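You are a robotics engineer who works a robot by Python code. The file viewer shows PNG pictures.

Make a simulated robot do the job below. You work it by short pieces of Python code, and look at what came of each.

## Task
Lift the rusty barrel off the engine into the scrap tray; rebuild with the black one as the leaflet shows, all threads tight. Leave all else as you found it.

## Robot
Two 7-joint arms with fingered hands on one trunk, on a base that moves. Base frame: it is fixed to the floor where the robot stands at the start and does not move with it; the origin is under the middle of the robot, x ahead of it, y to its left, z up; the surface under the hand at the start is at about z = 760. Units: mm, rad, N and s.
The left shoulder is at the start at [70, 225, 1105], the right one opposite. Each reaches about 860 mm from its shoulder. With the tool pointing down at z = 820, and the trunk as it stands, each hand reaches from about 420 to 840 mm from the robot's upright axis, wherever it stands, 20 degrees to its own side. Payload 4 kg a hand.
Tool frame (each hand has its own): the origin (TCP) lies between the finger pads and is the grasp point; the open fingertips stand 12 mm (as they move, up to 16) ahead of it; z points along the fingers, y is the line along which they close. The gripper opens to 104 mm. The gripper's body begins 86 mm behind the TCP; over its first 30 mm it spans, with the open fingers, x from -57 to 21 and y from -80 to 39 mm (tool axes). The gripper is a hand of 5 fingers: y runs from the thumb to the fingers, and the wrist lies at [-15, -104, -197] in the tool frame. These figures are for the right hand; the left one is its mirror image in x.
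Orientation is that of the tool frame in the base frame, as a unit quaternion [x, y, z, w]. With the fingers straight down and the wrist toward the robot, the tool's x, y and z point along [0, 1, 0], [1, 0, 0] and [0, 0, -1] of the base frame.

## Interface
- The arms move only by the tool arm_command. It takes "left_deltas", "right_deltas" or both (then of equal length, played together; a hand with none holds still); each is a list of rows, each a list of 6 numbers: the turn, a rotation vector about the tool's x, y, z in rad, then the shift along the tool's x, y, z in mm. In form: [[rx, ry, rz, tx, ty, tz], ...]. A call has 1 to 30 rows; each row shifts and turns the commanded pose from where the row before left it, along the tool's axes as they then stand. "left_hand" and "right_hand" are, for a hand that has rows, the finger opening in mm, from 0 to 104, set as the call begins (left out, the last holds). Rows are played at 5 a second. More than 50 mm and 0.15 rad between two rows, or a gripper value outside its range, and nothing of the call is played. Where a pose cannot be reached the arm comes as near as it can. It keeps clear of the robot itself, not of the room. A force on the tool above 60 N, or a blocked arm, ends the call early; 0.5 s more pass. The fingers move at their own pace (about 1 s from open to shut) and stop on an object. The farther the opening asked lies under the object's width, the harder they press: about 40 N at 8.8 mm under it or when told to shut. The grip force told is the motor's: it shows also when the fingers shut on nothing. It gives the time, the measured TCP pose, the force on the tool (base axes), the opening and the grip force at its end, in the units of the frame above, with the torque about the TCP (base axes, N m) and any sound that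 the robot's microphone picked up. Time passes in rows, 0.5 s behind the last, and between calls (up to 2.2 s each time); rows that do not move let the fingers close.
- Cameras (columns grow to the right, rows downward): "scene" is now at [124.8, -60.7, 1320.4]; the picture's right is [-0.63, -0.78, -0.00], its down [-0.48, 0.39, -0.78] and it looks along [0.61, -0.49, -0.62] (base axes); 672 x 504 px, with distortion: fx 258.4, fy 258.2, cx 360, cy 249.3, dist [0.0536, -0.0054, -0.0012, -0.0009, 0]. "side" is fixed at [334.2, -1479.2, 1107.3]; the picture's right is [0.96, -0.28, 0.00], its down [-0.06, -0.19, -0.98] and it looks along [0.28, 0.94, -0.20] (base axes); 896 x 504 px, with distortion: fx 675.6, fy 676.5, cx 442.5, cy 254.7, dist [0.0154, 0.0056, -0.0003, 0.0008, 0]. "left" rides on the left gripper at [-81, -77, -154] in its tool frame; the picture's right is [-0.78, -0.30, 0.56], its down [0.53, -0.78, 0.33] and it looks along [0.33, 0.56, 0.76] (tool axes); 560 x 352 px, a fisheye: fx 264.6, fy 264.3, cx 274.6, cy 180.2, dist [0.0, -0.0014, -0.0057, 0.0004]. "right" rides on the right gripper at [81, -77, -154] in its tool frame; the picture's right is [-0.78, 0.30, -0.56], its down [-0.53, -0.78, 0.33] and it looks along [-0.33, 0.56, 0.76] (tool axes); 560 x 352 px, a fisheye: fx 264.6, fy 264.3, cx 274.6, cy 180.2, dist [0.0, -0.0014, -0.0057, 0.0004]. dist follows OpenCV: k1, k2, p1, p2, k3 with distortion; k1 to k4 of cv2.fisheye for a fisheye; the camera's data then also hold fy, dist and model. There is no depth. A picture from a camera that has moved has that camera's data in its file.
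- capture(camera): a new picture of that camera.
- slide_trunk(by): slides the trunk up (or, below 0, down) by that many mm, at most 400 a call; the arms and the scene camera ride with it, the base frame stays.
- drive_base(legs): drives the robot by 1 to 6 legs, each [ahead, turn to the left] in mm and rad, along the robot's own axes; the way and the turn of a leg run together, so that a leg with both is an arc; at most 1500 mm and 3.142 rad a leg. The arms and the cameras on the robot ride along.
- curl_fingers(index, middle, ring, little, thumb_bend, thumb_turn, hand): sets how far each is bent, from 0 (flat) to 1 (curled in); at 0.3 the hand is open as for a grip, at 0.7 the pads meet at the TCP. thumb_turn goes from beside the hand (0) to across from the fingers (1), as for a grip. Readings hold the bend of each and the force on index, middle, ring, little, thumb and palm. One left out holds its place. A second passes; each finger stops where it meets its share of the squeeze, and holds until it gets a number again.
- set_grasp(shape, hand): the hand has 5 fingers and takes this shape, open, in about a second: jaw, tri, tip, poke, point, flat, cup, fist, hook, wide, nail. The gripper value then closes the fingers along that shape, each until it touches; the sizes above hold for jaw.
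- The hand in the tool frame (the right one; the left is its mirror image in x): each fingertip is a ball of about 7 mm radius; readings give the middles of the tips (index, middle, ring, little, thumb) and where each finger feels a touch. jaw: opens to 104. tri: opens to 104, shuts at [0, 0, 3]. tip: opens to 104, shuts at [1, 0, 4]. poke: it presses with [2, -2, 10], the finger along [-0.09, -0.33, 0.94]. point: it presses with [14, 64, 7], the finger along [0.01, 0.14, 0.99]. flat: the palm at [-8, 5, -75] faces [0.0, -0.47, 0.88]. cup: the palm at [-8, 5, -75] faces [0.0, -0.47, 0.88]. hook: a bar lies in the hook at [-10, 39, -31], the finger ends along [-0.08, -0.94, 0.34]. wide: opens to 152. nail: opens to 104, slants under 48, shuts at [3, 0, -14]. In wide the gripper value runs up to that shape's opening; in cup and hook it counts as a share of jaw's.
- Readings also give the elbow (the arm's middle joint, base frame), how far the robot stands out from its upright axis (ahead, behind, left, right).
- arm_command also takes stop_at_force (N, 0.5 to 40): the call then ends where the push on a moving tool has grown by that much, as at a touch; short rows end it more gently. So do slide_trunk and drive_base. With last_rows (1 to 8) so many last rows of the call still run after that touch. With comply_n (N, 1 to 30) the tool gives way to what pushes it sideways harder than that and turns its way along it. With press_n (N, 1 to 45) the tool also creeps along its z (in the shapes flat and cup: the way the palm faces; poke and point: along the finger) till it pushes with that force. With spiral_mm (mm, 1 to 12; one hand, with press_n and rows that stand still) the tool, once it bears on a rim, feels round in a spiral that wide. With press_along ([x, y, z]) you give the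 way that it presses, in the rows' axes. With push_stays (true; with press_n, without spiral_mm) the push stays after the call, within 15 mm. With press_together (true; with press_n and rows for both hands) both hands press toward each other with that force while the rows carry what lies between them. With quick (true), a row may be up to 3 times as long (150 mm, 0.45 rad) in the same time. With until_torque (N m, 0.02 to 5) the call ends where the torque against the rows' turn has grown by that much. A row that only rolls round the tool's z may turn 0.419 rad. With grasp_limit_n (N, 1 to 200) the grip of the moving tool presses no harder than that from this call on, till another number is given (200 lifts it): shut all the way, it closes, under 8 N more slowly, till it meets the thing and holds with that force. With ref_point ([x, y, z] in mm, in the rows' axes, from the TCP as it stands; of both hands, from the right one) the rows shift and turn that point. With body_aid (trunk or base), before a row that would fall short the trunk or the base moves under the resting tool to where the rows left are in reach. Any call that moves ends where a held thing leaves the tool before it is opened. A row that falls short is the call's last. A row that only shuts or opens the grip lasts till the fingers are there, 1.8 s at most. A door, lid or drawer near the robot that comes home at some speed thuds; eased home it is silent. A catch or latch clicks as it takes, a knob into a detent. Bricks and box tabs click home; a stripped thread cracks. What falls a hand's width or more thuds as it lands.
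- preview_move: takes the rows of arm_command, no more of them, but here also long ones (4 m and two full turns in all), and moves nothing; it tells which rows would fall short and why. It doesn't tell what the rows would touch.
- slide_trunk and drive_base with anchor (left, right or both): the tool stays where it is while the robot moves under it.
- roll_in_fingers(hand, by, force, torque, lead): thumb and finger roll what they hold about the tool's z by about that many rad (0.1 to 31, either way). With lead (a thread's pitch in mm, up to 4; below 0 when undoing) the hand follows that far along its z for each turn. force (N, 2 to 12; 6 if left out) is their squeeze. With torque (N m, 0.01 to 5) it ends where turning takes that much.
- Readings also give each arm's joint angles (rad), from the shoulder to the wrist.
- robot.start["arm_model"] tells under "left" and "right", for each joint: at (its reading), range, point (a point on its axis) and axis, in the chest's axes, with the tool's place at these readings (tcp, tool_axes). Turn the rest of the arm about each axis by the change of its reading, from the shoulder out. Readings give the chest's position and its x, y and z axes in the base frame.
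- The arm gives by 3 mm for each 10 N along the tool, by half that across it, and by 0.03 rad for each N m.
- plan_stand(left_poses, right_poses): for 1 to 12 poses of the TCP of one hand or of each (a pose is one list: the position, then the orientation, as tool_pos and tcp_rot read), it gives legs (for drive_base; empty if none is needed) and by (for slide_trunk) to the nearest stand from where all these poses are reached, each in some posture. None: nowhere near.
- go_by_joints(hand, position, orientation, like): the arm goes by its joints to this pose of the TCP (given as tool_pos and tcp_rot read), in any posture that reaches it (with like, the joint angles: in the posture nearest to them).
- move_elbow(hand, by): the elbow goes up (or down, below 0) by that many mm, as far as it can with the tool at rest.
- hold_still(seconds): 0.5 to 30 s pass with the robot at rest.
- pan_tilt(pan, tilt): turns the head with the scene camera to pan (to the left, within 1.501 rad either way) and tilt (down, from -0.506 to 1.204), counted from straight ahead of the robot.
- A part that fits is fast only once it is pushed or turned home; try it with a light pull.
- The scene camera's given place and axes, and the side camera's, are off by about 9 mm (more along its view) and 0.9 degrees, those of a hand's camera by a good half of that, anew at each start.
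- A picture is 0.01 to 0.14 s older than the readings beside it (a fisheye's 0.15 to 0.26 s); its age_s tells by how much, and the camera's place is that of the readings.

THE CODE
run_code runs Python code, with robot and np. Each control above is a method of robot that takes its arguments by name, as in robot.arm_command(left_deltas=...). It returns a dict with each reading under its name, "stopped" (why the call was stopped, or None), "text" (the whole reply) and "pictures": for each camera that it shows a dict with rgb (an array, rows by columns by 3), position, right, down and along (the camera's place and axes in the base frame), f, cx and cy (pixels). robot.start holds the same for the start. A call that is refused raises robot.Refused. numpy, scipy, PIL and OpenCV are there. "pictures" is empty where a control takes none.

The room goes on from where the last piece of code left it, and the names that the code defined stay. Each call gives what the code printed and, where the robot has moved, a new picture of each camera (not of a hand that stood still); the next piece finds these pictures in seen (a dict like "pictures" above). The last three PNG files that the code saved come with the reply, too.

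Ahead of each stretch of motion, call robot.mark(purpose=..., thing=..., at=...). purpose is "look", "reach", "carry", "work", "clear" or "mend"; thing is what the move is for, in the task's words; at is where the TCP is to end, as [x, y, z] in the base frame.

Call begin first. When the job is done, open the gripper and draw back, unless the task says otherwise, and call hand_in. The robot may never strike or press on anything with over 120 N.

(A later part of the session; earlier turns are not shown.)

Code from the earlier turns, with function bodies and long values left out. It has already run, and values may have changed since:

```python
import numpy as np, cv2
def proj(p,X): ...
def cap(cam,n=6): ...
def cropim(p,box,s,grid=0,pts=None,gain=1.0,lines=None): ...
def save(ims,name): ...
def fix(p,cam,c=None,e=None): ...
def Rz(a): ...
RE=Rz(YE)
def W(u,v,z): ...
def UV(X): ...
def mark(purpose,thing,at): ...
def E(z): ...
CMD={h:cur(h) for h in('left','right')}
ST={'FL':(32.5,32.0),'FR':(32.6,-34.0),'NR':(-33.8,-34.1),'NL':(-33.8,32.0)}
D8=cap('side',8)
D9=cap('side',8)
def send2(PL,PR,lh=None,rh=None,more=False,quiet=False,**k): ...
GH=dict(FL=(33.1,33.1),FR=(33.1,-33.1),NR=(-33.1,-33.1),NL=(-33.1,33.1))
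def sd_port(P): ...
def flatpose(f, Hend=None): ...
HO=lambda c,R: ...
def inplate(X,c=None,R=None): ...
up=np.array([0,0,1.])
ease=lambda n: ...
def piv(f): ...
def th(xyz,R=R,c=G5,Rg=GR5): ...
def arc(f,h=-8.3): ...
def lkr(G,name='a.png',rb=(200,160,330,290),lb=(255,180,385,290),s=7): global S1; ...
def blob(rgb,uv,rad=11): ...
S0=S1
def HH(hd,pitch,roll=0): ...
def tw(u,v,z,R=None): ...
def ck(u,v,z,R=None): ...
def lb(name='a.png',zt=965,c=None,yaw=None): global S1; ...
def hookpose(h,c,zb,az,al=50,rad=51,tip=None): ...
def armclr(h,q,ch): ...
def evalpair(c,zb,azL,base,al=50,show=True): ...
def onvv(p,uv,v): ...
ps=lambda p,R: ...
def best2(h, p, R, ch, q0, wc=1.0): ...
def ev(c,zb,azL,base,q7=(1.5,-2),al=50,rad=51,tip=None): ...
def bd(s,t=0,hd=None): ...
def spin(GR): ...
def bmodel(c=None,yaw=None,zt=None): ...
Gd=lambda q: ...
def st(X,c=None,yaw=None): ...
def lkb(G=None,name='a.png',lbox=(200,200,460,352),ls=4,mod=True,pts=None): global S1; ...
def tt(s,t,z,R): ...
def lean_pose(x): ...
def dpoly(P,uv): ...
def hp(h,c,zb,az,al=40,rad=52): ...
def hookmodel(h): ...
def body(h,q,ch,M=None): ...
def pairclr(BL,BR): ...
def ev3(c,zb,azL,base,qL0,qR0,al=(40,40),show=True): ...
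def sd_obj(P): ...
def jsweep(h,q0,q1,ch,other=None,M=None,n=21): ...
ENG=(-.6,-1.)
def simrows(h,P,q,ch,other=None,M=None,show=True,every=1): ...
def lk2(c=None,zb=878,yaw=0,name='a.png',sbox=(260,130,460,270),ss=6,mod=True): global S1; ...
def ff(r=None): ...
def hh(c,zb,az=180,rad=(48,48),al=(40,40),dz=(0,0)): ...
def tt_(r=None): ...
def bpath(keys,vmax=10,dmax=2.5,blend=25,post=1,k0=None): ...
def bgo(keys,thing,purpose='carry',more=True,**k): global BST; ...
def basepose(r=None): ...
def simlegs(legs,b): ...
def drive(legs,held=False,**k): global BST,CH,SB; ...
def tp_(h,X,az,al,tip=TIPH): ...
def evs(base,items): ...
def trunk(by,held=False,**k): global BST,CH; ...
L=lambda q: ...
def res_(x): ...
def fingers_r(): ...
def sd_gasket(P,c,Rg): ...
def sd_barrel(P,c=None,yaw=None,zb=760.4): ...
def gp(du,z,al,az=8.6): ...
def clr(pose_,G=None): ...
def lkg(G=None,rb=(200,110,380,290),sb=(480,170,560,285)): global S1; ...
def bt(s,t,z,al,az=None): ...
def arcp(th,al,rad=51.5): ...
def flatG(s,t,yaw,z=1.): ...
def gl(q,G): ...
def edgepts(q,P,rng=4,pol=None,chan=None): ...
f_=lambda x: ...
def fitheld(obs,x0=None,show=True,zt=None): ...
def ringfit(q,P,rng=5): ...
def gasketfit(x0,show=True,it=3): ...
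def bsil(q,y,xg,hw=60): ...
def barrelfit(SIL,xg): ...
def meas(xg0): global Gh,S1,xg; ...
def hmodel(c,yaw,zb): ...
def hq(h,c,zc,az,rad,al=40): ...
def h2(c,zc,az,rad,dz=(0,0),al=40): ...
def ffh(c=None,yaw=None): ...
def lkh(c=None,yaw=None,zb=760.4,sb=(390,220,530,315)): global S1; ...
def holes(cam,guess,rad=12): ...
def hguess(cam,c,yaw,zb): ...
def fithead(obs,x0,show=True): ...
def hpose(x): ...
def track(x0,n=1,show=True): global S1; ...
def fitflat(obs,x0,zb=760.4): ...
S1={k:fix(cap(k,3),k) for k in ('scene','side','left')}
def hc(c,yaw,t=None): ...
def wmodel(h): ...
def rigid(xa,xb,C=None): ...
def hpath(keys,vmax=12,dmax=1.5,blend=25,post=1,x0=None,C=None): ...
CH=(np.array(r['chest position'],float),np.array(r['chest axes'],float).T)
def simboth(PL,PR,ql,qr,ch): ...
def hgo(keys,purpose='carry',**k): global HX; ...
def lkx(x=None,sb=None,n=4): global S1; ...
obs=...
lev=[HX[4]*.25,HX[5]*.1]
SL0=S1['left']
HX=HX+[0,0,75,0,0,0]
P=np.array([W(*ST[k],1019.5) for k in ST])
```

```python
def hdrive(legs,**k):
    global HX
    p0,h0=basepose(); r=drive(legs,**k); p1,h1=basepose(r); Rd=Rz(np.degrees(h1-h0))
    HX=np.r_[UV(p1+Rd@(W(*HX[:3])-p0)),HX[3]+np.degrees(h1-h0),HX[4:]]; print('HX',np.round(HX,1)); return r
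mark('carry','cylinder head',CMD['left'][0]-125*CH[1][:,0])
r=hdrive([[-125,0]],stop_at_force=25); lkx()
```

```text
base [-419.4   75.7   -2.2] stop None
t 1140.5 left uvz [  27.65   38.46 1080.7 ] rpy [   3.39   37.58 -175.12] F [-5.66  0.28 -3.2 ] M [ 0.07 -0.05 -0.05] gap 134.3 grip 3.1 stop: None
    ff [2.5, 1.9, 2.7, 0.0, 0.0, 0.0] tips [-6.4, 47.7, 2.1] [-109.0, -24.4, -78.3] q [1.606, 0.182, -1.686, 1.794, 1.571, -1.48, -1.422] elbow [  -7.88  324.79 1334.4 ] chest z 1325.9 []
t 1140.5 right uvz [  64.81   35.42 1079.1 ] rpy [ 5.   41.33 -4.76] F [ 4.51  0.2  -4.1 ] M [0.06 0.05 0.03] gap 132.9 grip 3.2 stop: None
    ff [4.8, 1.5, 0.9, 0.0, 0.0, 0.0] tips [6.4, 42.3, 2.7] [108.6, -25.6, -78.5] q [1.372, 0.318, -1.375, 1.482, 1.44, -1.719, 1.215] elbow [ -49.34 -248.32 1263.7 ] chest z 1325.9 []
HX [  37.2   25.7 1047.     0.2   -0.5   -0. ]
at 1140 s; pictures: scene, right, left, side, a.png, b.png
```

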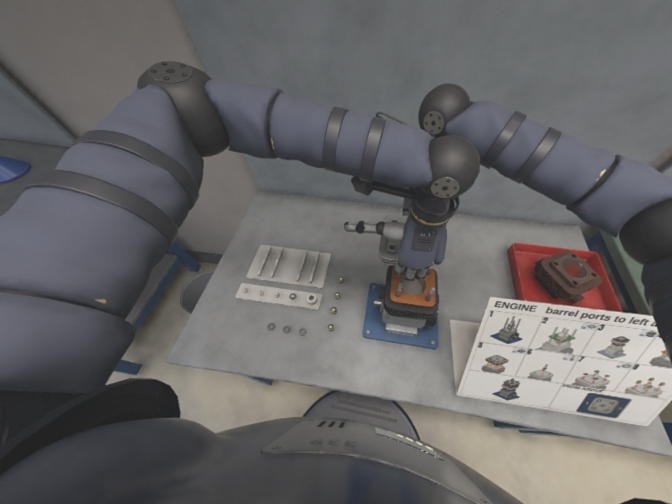

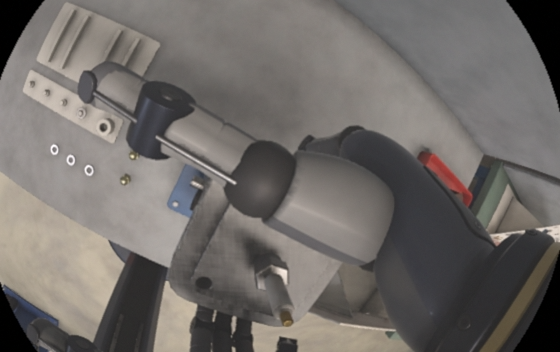

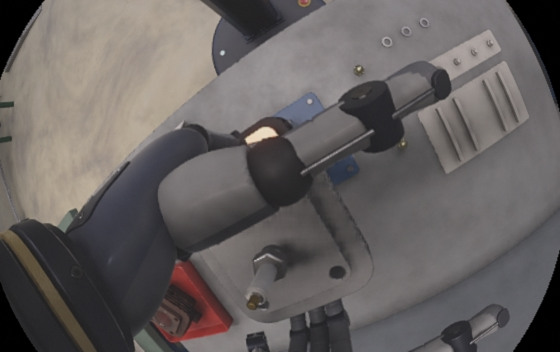

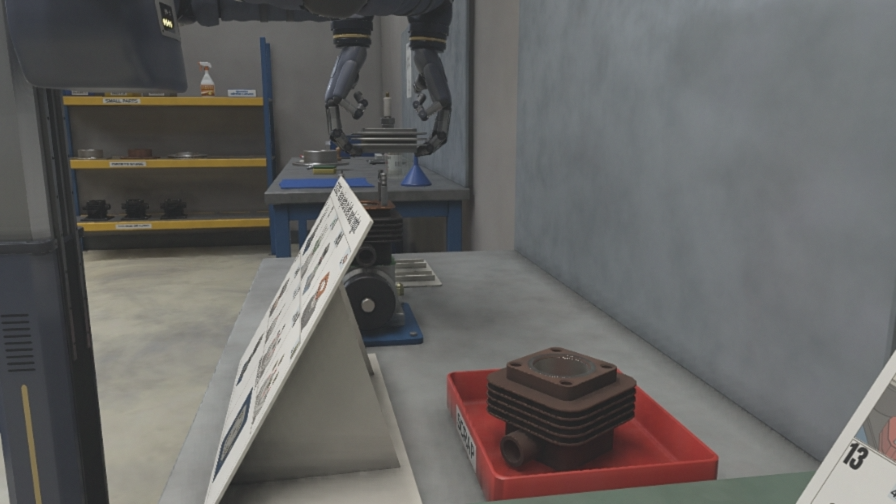

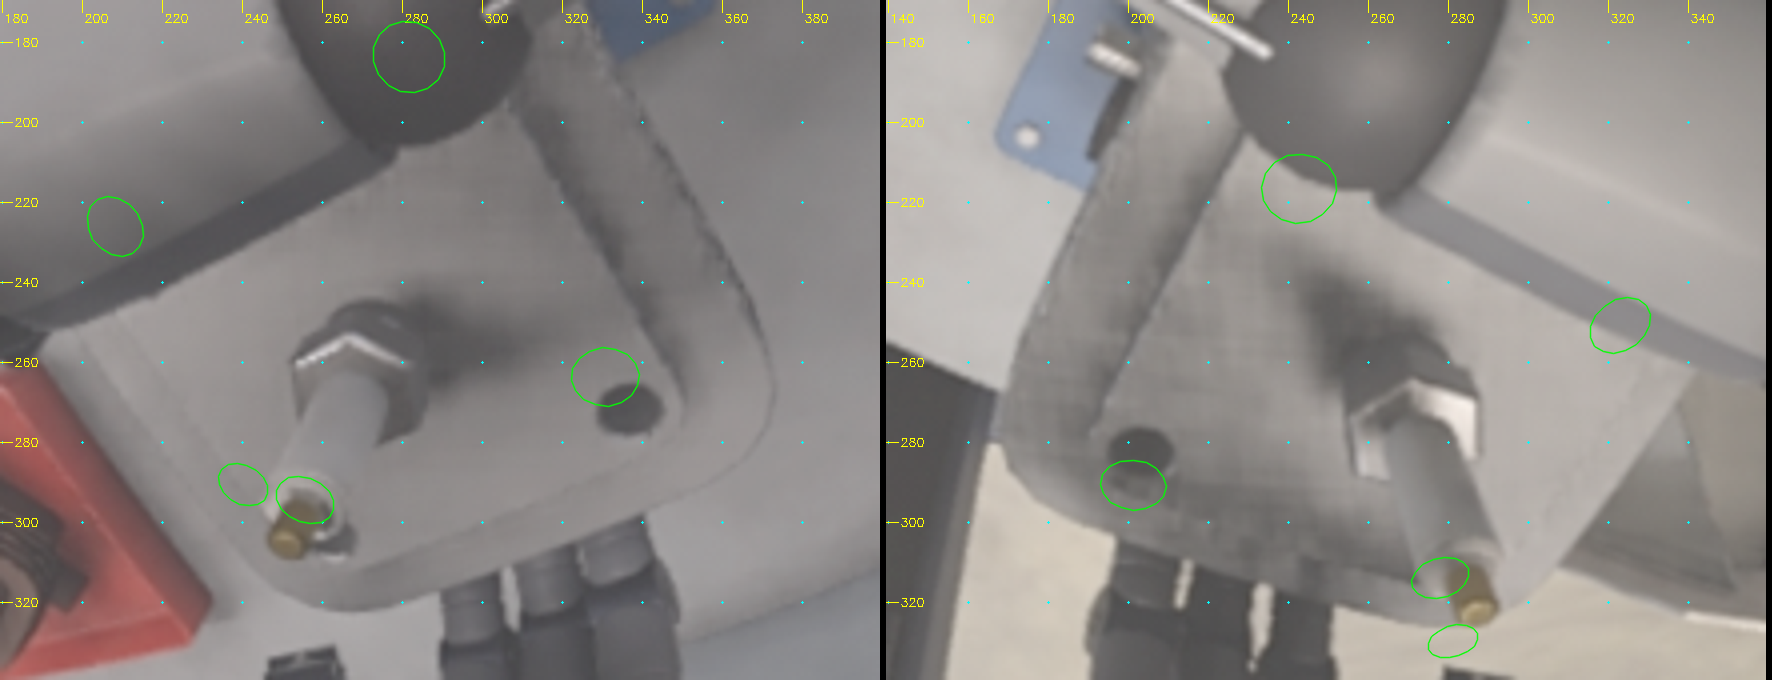

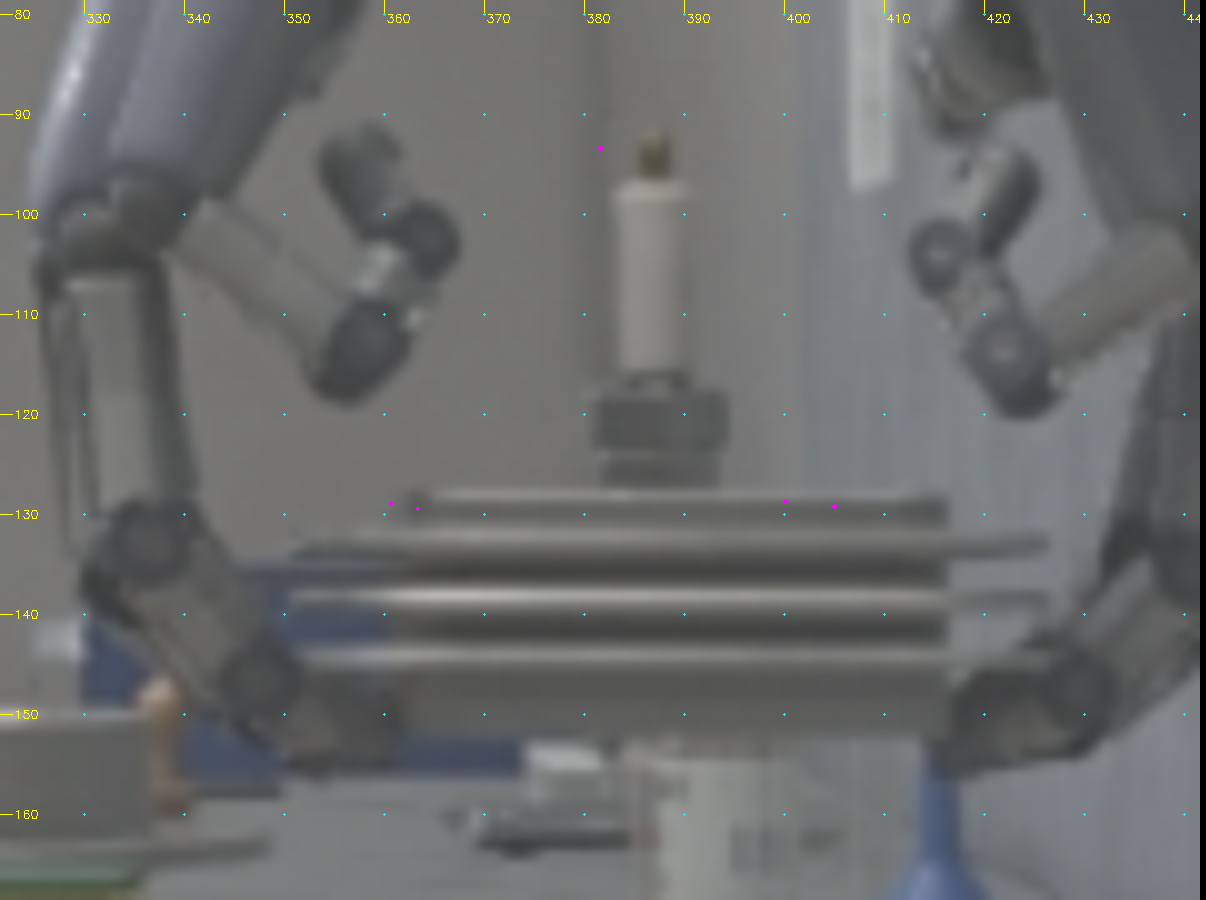

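```python
HXp=HX.copy()
obs=[('left','FL',(336.8,271.8)),('left','P',(251.8,304)),('right','NL',(203,282.3)),('right','P',(287.5,321.5)),('side','P',(387,93.7))]
HX,_=fithead(obs,HX)
print({k:(type(v).__name__, list(v.keys())[:5] if isinstance(v,dict) else None) for k,v in ((k,globals()[k]) for k in ('S0','sd','s1','S9','D9','D8','d2','d3','s10','d10','D10','s2'))})
olds=[k for k,v in globals().items() if isinstance(v,dict) and 'rgb' in v and v['rgb'].shape[:2]==(504,896)]; print(olds)
P=np.array([W(*ST[k],1019.5) for k in ST]+[W(*ENG,z) for z in (1062,1019.5)])
q=S1['side']
save([cropim(v,(320,125,420,225),7,10,proj(q,P),1.4) for v in (globals()[olds[0]],q)],'a.png')
```

```text
u,v,zb,yaw,tilt_u,tilt_v [  43.92   26.59 1048.33   -1.36   -1.1     1.22] res [ 0.1  0.9 -0.2 -0.6 -0.   0.9 -0.3 -1.1 -0.1 -1.1]
{'S0': ('dict', ['left', 'right', 'scene', 'side']), 'sd': ('dict', ['position', 'right', 'down', 'along', 'f']), 's1': ('dict', ['position', 'right', 'down', 'along', 'f']), 'S9': ('dict', ['position', 'right', 'down', 'along', 'f']), 'D9': ('dict', ['position', 'right', 'down', 'along', 'f']), 'D8': ('dict', ['position', 'right', 'down', 'along', 'f']), 'd2': ('ndarray', None), 'd3': ('dict', ['position', 'right', 'down', 'along', 'f']), 's10': ('dict', ['position', 'right', 'down', 'along', 'f']), 'd10': ('dict', ['position', 'right', 'down', 'along', 'f']), 'D10': ('dict', ['position', 'right', 'down', 'along', 'f']), 's2': ('dict', ['position', 'right', 'down', 'along', 'f'])}
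['sd', 'sd_', 'd3', 'D8', 'D9', 'D10', 'd10']
at 1140 s; pictures: a.png
```

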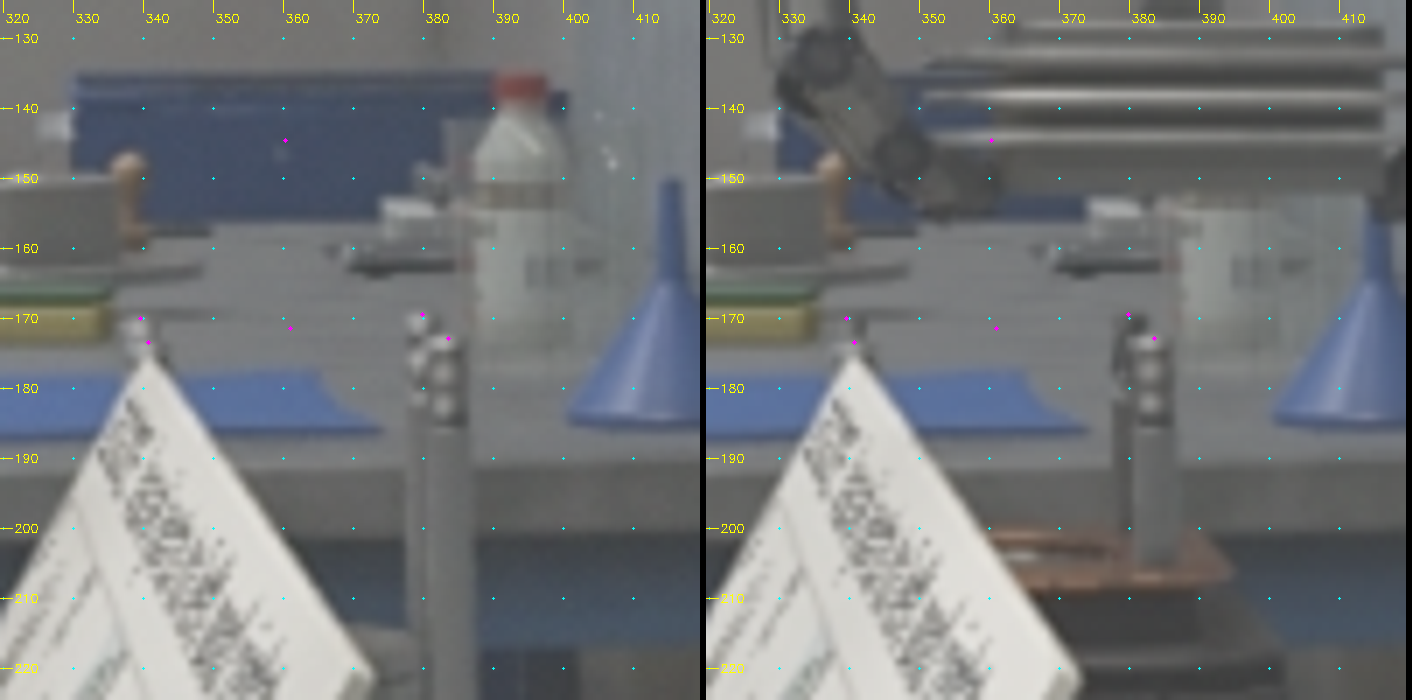

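```python
d=W(*HX[:3])-W(*HXp[:3]); d[2]=0
for h in ('left','right'): CMD[h]=(CMD[h][0]+d,CMD[h][1])
HX[3]=-.8; HX[4]=-.8; HX[5]=.7
r=hgo([[ENG[0]+2,ENG[1]+1,1043,0,0,0],[ENG[0],ENG[1],1026,0,0,0]],vmax=7,blend=8,post=3,more=True); lkx(n=6,sb=(315,100,425,215))
S1['scene']=fix(cap('scene',8),'scene'); p,R=hpose(HX)
save([cropim(S1['scene'],(375,235,455,315),11,10,proj(S1['scene'],np.array([W(*ST[k],z) for k in ST for z in (1019.5,968)])),1.5,[proj(S1['scene'],l) for l in hmodel(HX[:2],0,HX[2])[:2]])],'c.png')
```

```text
t 1143.8 left uvz [ -18.87    9.68 1058.6 ] rpy [   2.33   38.73 -175.03] F [-5.89 -0.45 -4.7 ] M [ 0.06 -0.04 -0.06] gap 134.3 grip 4.1 stop: None
    ff [2.2, 2.8, 2.6, 0.0, 0.0, 0.0] tips [-5.8, 47.8, 2.8] [-109.0, -24.4, -78.3] q [1.571, 0.066, -1.719, 1.834, 1.511, -1.471, -1.243] elbow [  -4.96  284.67 1320.9 ] chest z 1325.9 ['f: [1.396, -3.491]', 'f: [1.745, -2.443]']
t 1143.8 right uvz [  20.38    6.87 1057.8 ] rpy [ 6.3  40.72 -3.06] F [ 6.13  0.07 -4.4 ] M [0.04 0.08 0.03] gap 132.8 grip 3.0 stop: None
    ff [4.9, 1.5, 1.2, 0.1, 0.0, 0.0] tips [5.6, 42.8, 3.8] [108.6, -25.6, -78.5] q [1.299, 0.463, -1.375, 1.723, 1.41, -1.684, 1.29] elbow [ -66.76 -295.61 1247.1 ] chest z 1325.9 ['f: [1.396, -3.491]', 'f: [1.745, -2.443]']
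  ff [2.2, 2.8, 2.6] [4.9, 1.5, 1.2] [[-5.8, 47.8, 2.8], [10.5, 42.1, 3.4], [27.4, 44.7, 0.1]] [[5.6, 42.8, 3.8], [-11.0, 43.1, 2.9], [-26.0, 44.7, 0.1]]
at 1144 s; pictures: scene, right, left, side, a.png, b.png, c.png
```

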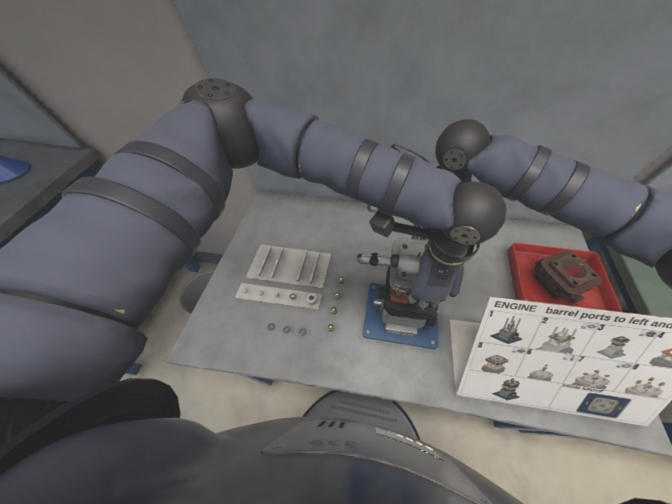

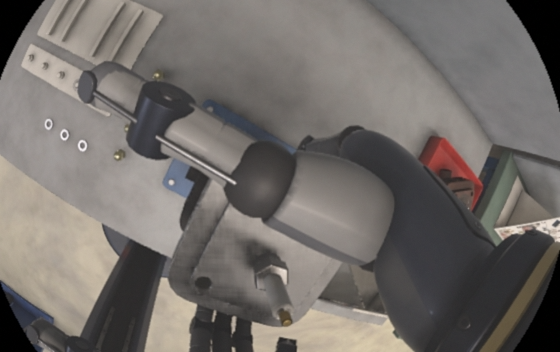

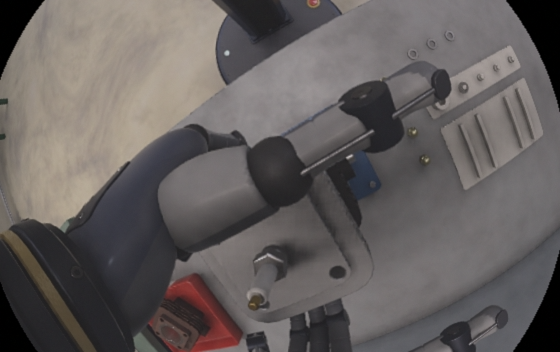

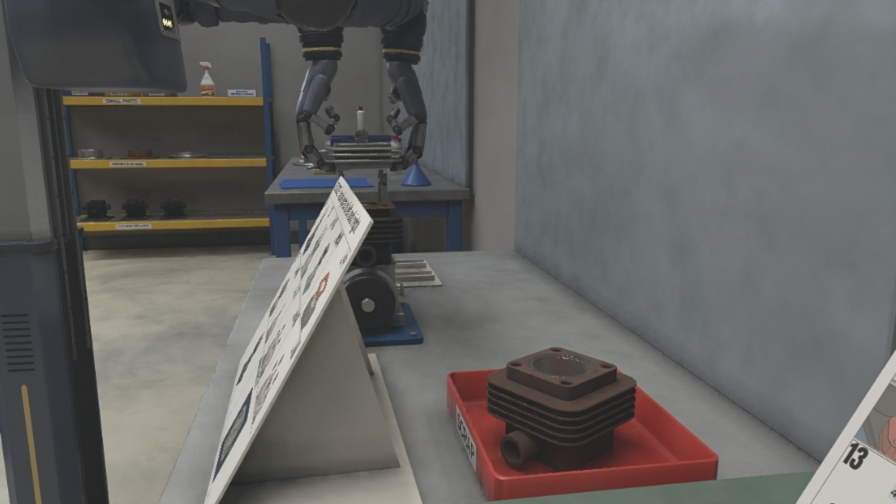

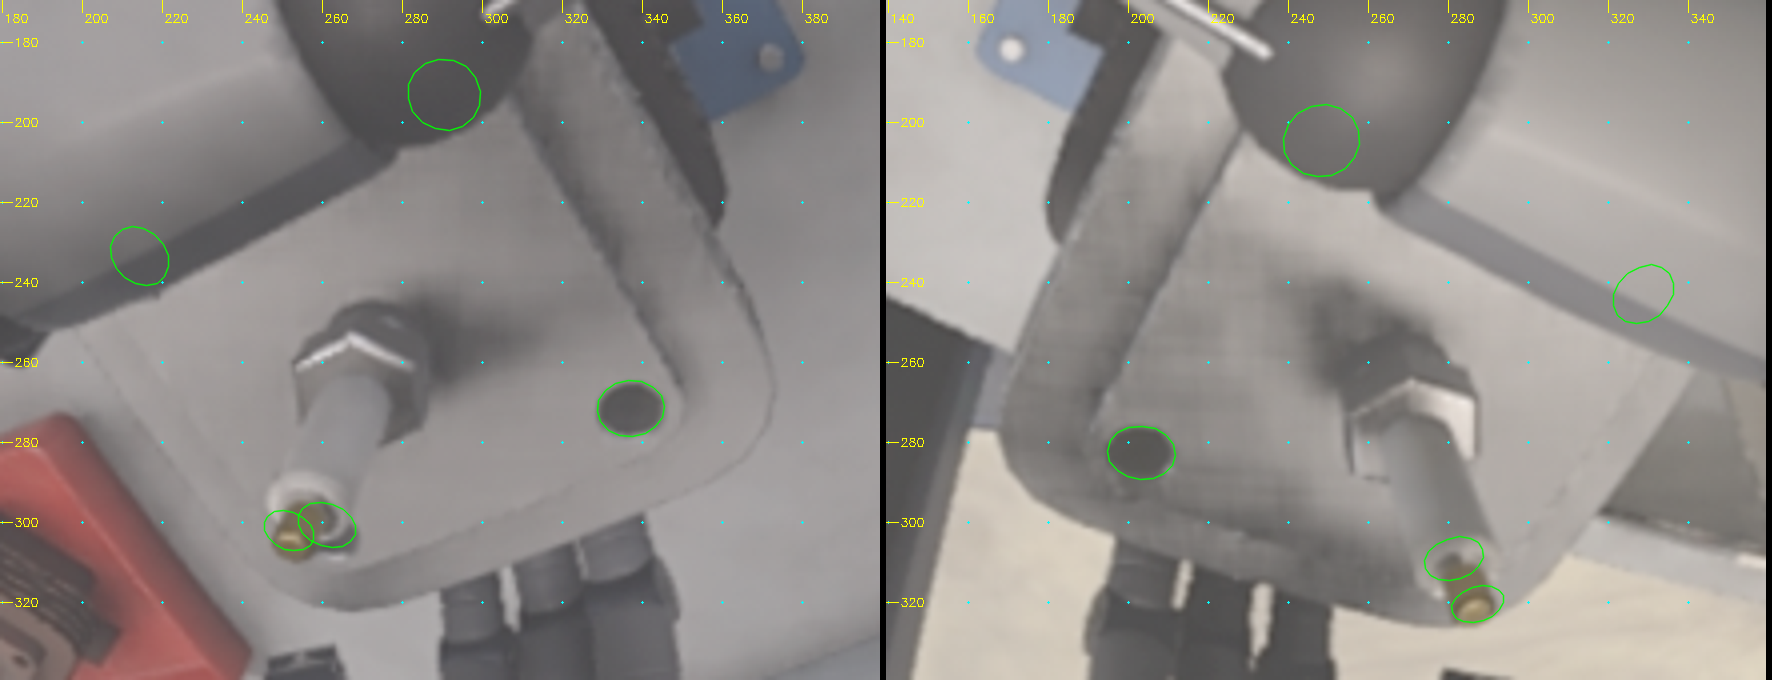

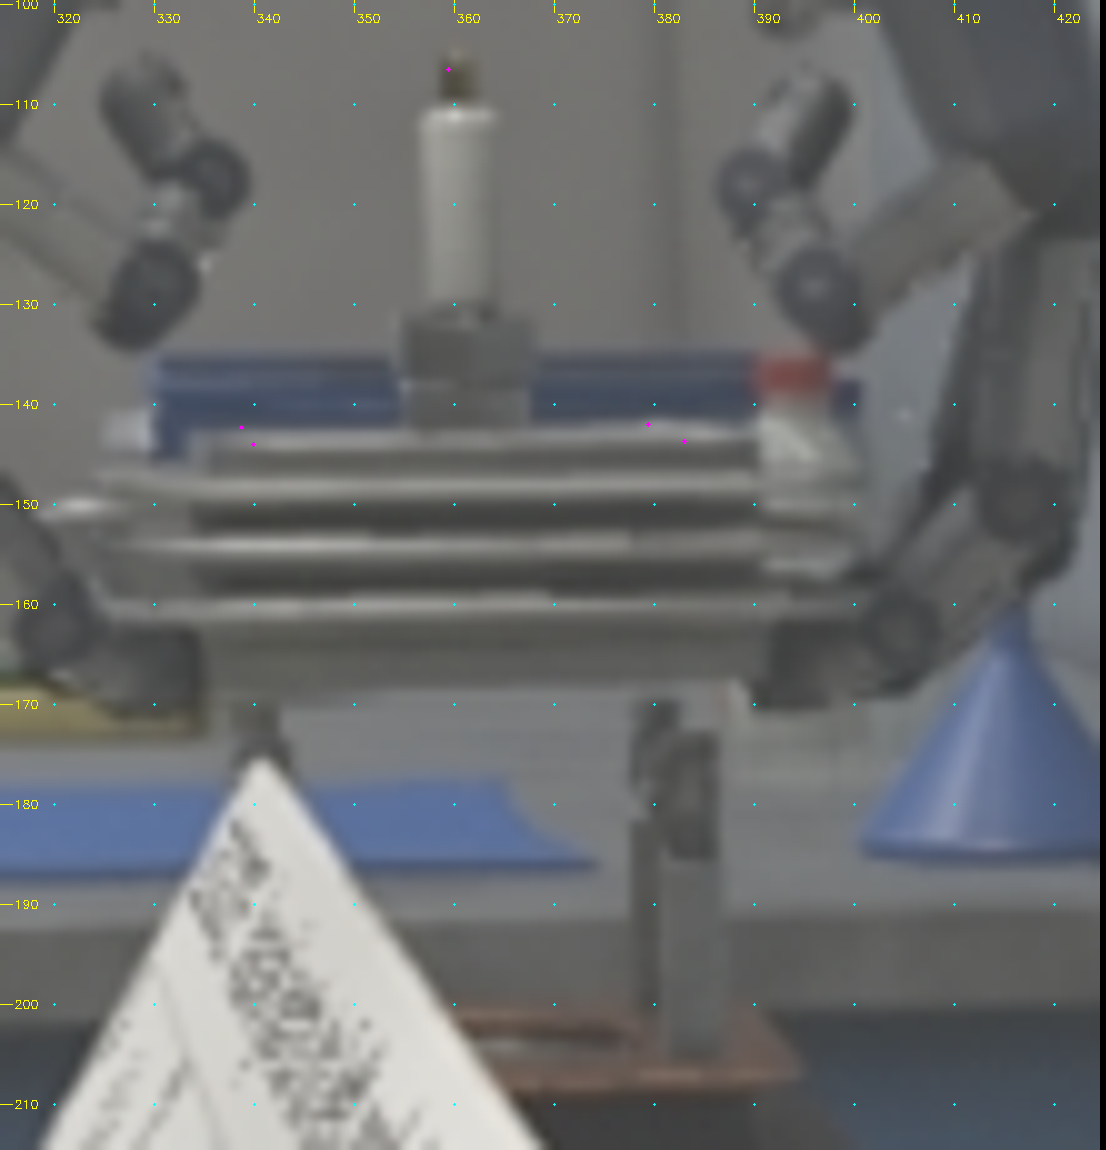

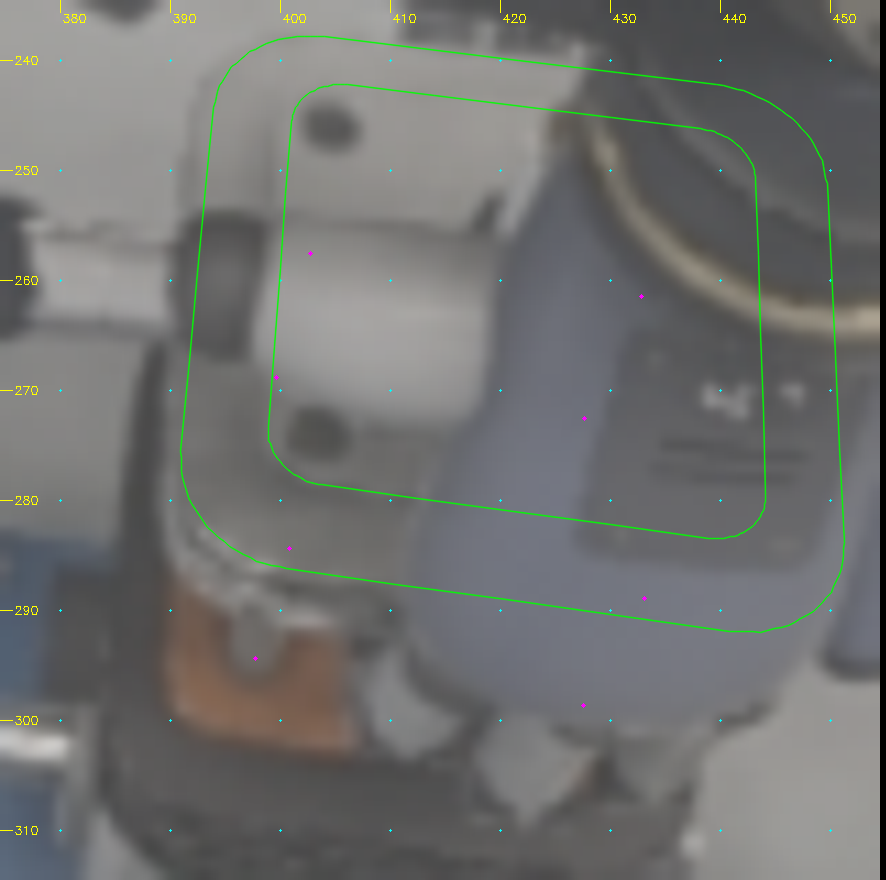

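```python
def plugcol(im,rows,c0=350,c1=372):
    g=im['rgb'].astype(float).mean(2); out=[]
    for y in rows:
        a=g[y-1:y+2,c0:c1].mean(0); d=np.diff(a); i=np.argmax(d); j=np.argmin(d)
        cg=lambda k,s:(np.clip(s*d[k-1:k+2],0,None)@np.arange(k-1,k+2))/np.clip(s*d[k-1:k+2],0,None).sum()+c0+.5
        out.append((cg(i,1),cg(j,-1)))
    return np.array(out)
q=S1['side']
def modelcol(rows,c):
    zs=np.linspace(950,1140,40); pp=proj(q,np.array([W(c[0],c[1],z) for z in zs])); return np.interp(rows,pp[::-1,1],pp[::-1,0])
for nm,im,rows in (('S0',S0['side'],[152,155,160,163]),('D8',D8,[152,155,160,163]),('D9',D9,[152,155,160,163]),('now',q,[114,117,122,126])):
    a=plugcol(im,rows); print(nm,np.round(a,1).tolist(),np.round(a.mean(1)-modelcol(rows,ENG),2))
p,R=hpose(HX)
print('scene pred',[np.round(np.ravel(proj(S1['scene'],p+R@np.r_[GH[k],38.5])),1) for k in ('FL','NL')])
obs=[('left','FL',(337,271.6)),('left','P',(252,304)),('right','NL',(203.2,282.4)),('right','P',(286.3,321)),('side','P',(360.3,106.8))]
x,_=fithead(obs,HX); x,_=fithead(obs+[('scene','FL',(404.7,246.2)),('scene','NL',(403.5,274))],HX)
save([cropim(v,b,8,10,None,1.4) for v,b in ((D9,(315,135,415,215)),(q,(315,99,415,179)))],'a.png')
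```

```text
Traceback (most recent call last):
  File "code303", line 12, in <module>
    a=plugcol(im,rows); print(nm,np.round(a,1).tolist(),np.round(a.mean(1)-modelcol(rows,ENG),2))
  File "code303", line 6, in plugcol
    out.append((cg(i,1),cg(j,-1)))
                        ~~^^^^^^
  File "code303", line 5, in <lambda>
    cg=lambda k,s:(np.clip(s*d[k-1:k+2],0,None)@np.arange(k-1,k+2))/np.clip(s*d[k-1:k+2],0,None).sum()+c0+.5
                   ~~~~~~~~~~~~~~~~~~~~~~~~~~~~^~~~~~~~~~~~~~~~~~~
ValueError: matmul: Input operand 1 has a mismatch in its core dimension 0, with gufunc signature (n?,k),(k,m?)->(n?,m?) (size 3 is different from 0)
at 1144 s; pictures: none, as the robot has not moved
```

```python
def plugcol(im,rows,c0=353,c1=369):
    g=im['rgb'].astype(float).mean(2); out=[]
    for y in rows:
        a=g[y-1:y+2,c0:c1].mean(0); d=np.diff(a); i=1+np.argmax(d[1:7]); j=7+np.argmin(d[7:-1])
        cg=lambda k,s:(np.clip(s*d[k-1:k+2],0,None)@np.arange(k-1,k+2))/(1e-6+np.clip(s*d[k-1:k+2],0,None).sum())+c0+.5
        out.append((cg(i,1),cg(j,-1)))
    return np.array(out)
for nm,im,rows in (('S0',S0['side'],[152,155,160,163]),('D8',D8,[152,155,160,163]),('D9',D9,[152,155,160,163]),('now',q,[114,117,122,126])):
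    a=plugcol(im,rows); print(nm,np.round(a,1).tolist(),np.round(a.mean(1)-modelcol(rows,ENG),2))
p,R=hpose(HX)
print('scene pred',[np.round(np.ravel(proj(S1['scene'],p+R@np.r_[GH[k],38.5])),1) for k in ('FL','NL')])
obs=[('left','FL',(337,271.6)),('left','P',(252,304)),('right','NL',(203.2,282.4)),('right','P',(286.3,321)),('side','P',(360.3,106.8))]
x,_=fithead(obs,HX); x,_=fithead(obs+[('scene','FL',(404.7,246.2)),('scene','NL',(403.5,274))],HX)
save([cropim(v,b,8,10,None,1.4) for v,b in ((D9,(315,135,415,215)),(q,(315,99,415,179)))],'a.png')
```

```text
S0 [[353.5, 364.5], [358.5, 365.9], [356.5, 365.8], [355.5, 366.3]] [-1.52  1.62  0.44  0.1 ]
D8 [[356.2, 362.4], [356.3, 361.6], [356.7, 361.6], [356.7, 362.1]] [-1.22 -1.68 -1.61 -1.4 ]
D9 [[353.5, 366.5], [357.1, 366.5], [358.4, 364.9], [358.5, 361.5]] [-0.52  1.2   0.92 -0.8 ]
now [[356.7, 362.4], [356.8, 362.4], [357.1, 362.5], [357.2, 362.6]] [ 0.02 -0.03  0.02  0.04]
scene pred [array([405.8, 246.2]), array([404. , 274.2])]
u,v,zb,yaw,tilt_u,tilt_v [  -0.82   -1.47 1026.66   -0.34   -0.68    0.32] res [ 0.   0.5  0.7 -0.9 -0.   0.5  0.7 -0.2 -0.8 -0.8]
u,v,zb,yaw,tilt_u,tilt_v [  -0.71   -1.16 1026.63   -0.15   -0.49    0.25] res [ 0.4  0.4  0.7 -0.9 -0.1  0.6  0.7 -0.2 -0.8 -0.7  1.  -0.1  0.4 -0. ]
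at 1144 s; pictures: a.png
```

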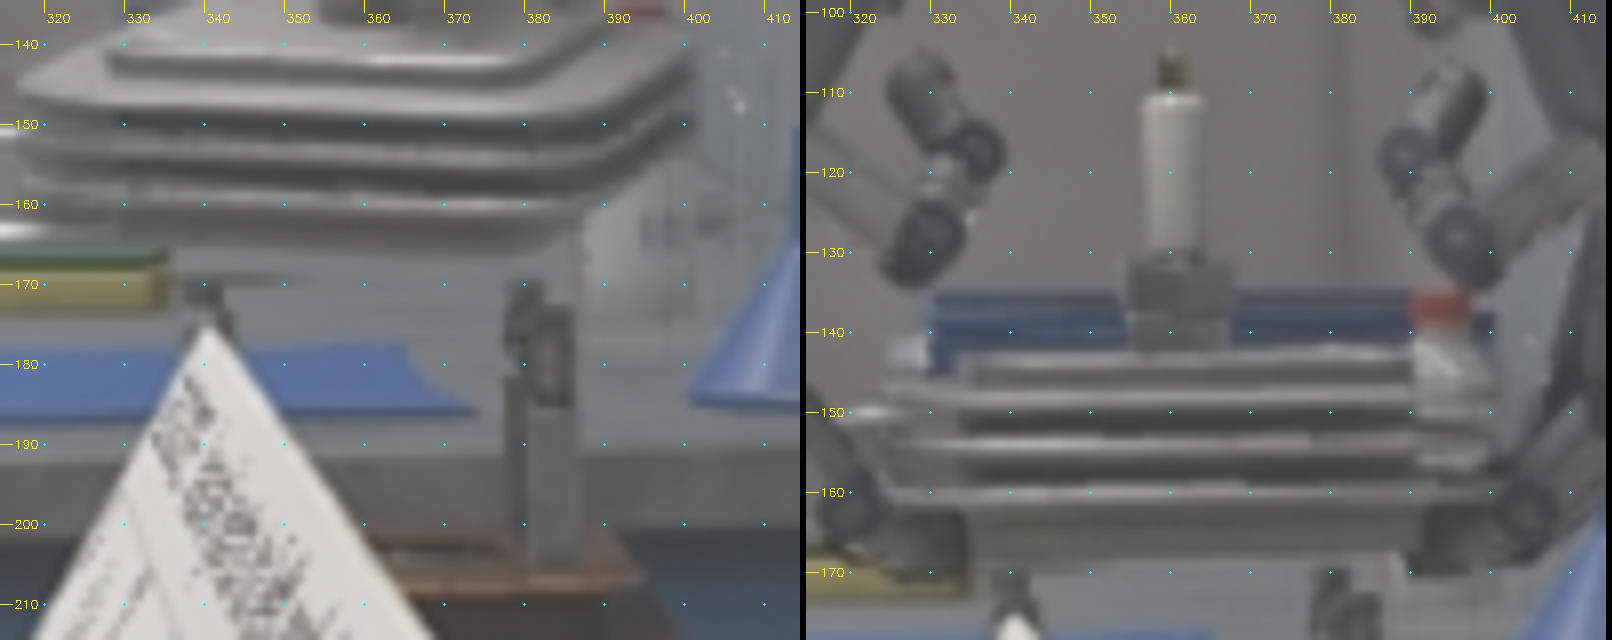

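```python
Pc=lambda zb:proj(q,np.array([W(ENG[0],ENG[1],zb+z) for z in (95,80,52,43)]))
save([cropim(v,b,11,10,Pc(zb),1.4) for v,b,zb in ((D8,(335,135,410,210),967),(q,(335,99,410,174),1026.5))],'a.png')
```

```text
at 1144 s; pictures: a.png
```

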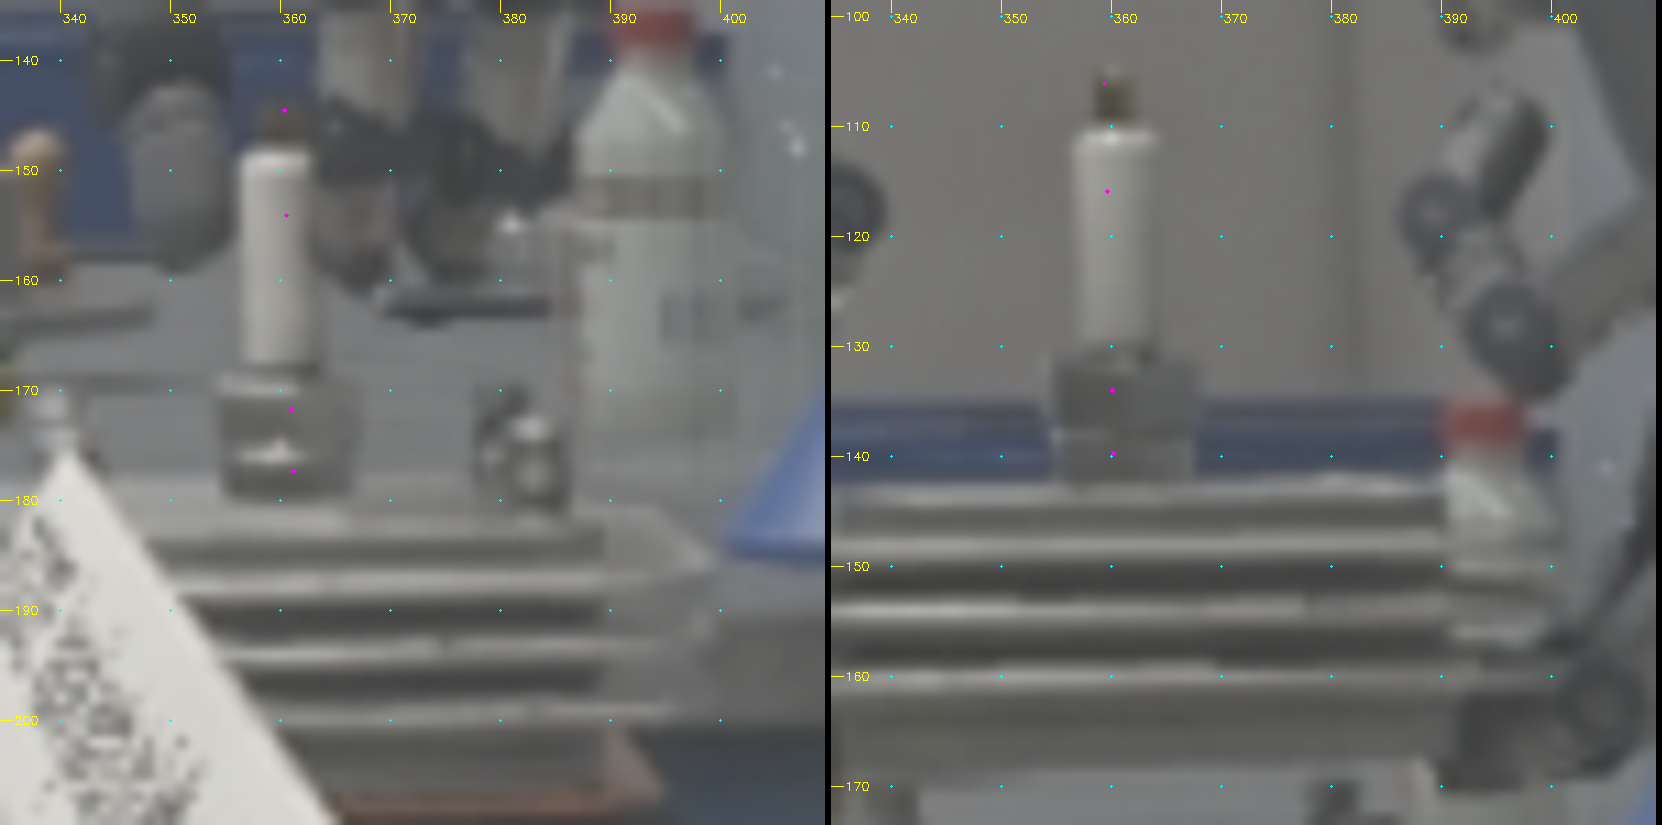

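```python
HX=np.array([ENG[0]+1.7,ENG[1]+.6,1026.5,-.2,-.4,.2])
r=hgo([[ENG[0],ENG[1],1022,0,0,0],[ENG[0],ENG[1],1016,0,0,0]],vmax=2,blend=1,post=3,purpose='carry')
print(np.round(RE.T@r['left_mean force'],1),np.round(RE.T@r['right_mean force'],1)); lkx(n=5,sb=(315,105,425,215))
```

```text
t 1146.6 left uvz [ -21.61    8.98 1048.4 ] rpy [   1.89   38.92 -175.35] F [-4.59  1.51 -5.  ] M [ 0.05 -0.08 -0.05] gap 133.9 grip 3.3 stop: None
t 1146.6 right uvz [  18.34    7.05 1046.5 ] rpy [ 6.99 40.47 -2.12] F [ 5.14 -0.04 -5.5 ] M [0.03 0.05 0.  ] gap 132.8 grip 3.8 stop: None
  ff [2.4, 2.3, 2.4] [4.6, 1.3, 1.0] [[-7.7, 46.6, 3.1], [10.5, 42.1, 3.4], [26.1, 45.1, 0.5]] [[5.6, 42.8, 3.8], [-11.4, 42.0, 2.7], [-26.0, 44.7, 0.1]]
[-3.9  1.4 -3.5] [ 4.5  0.2 -3.6]
at 1147 s; pictures: scene, right, left, side, a.png, b.png
```

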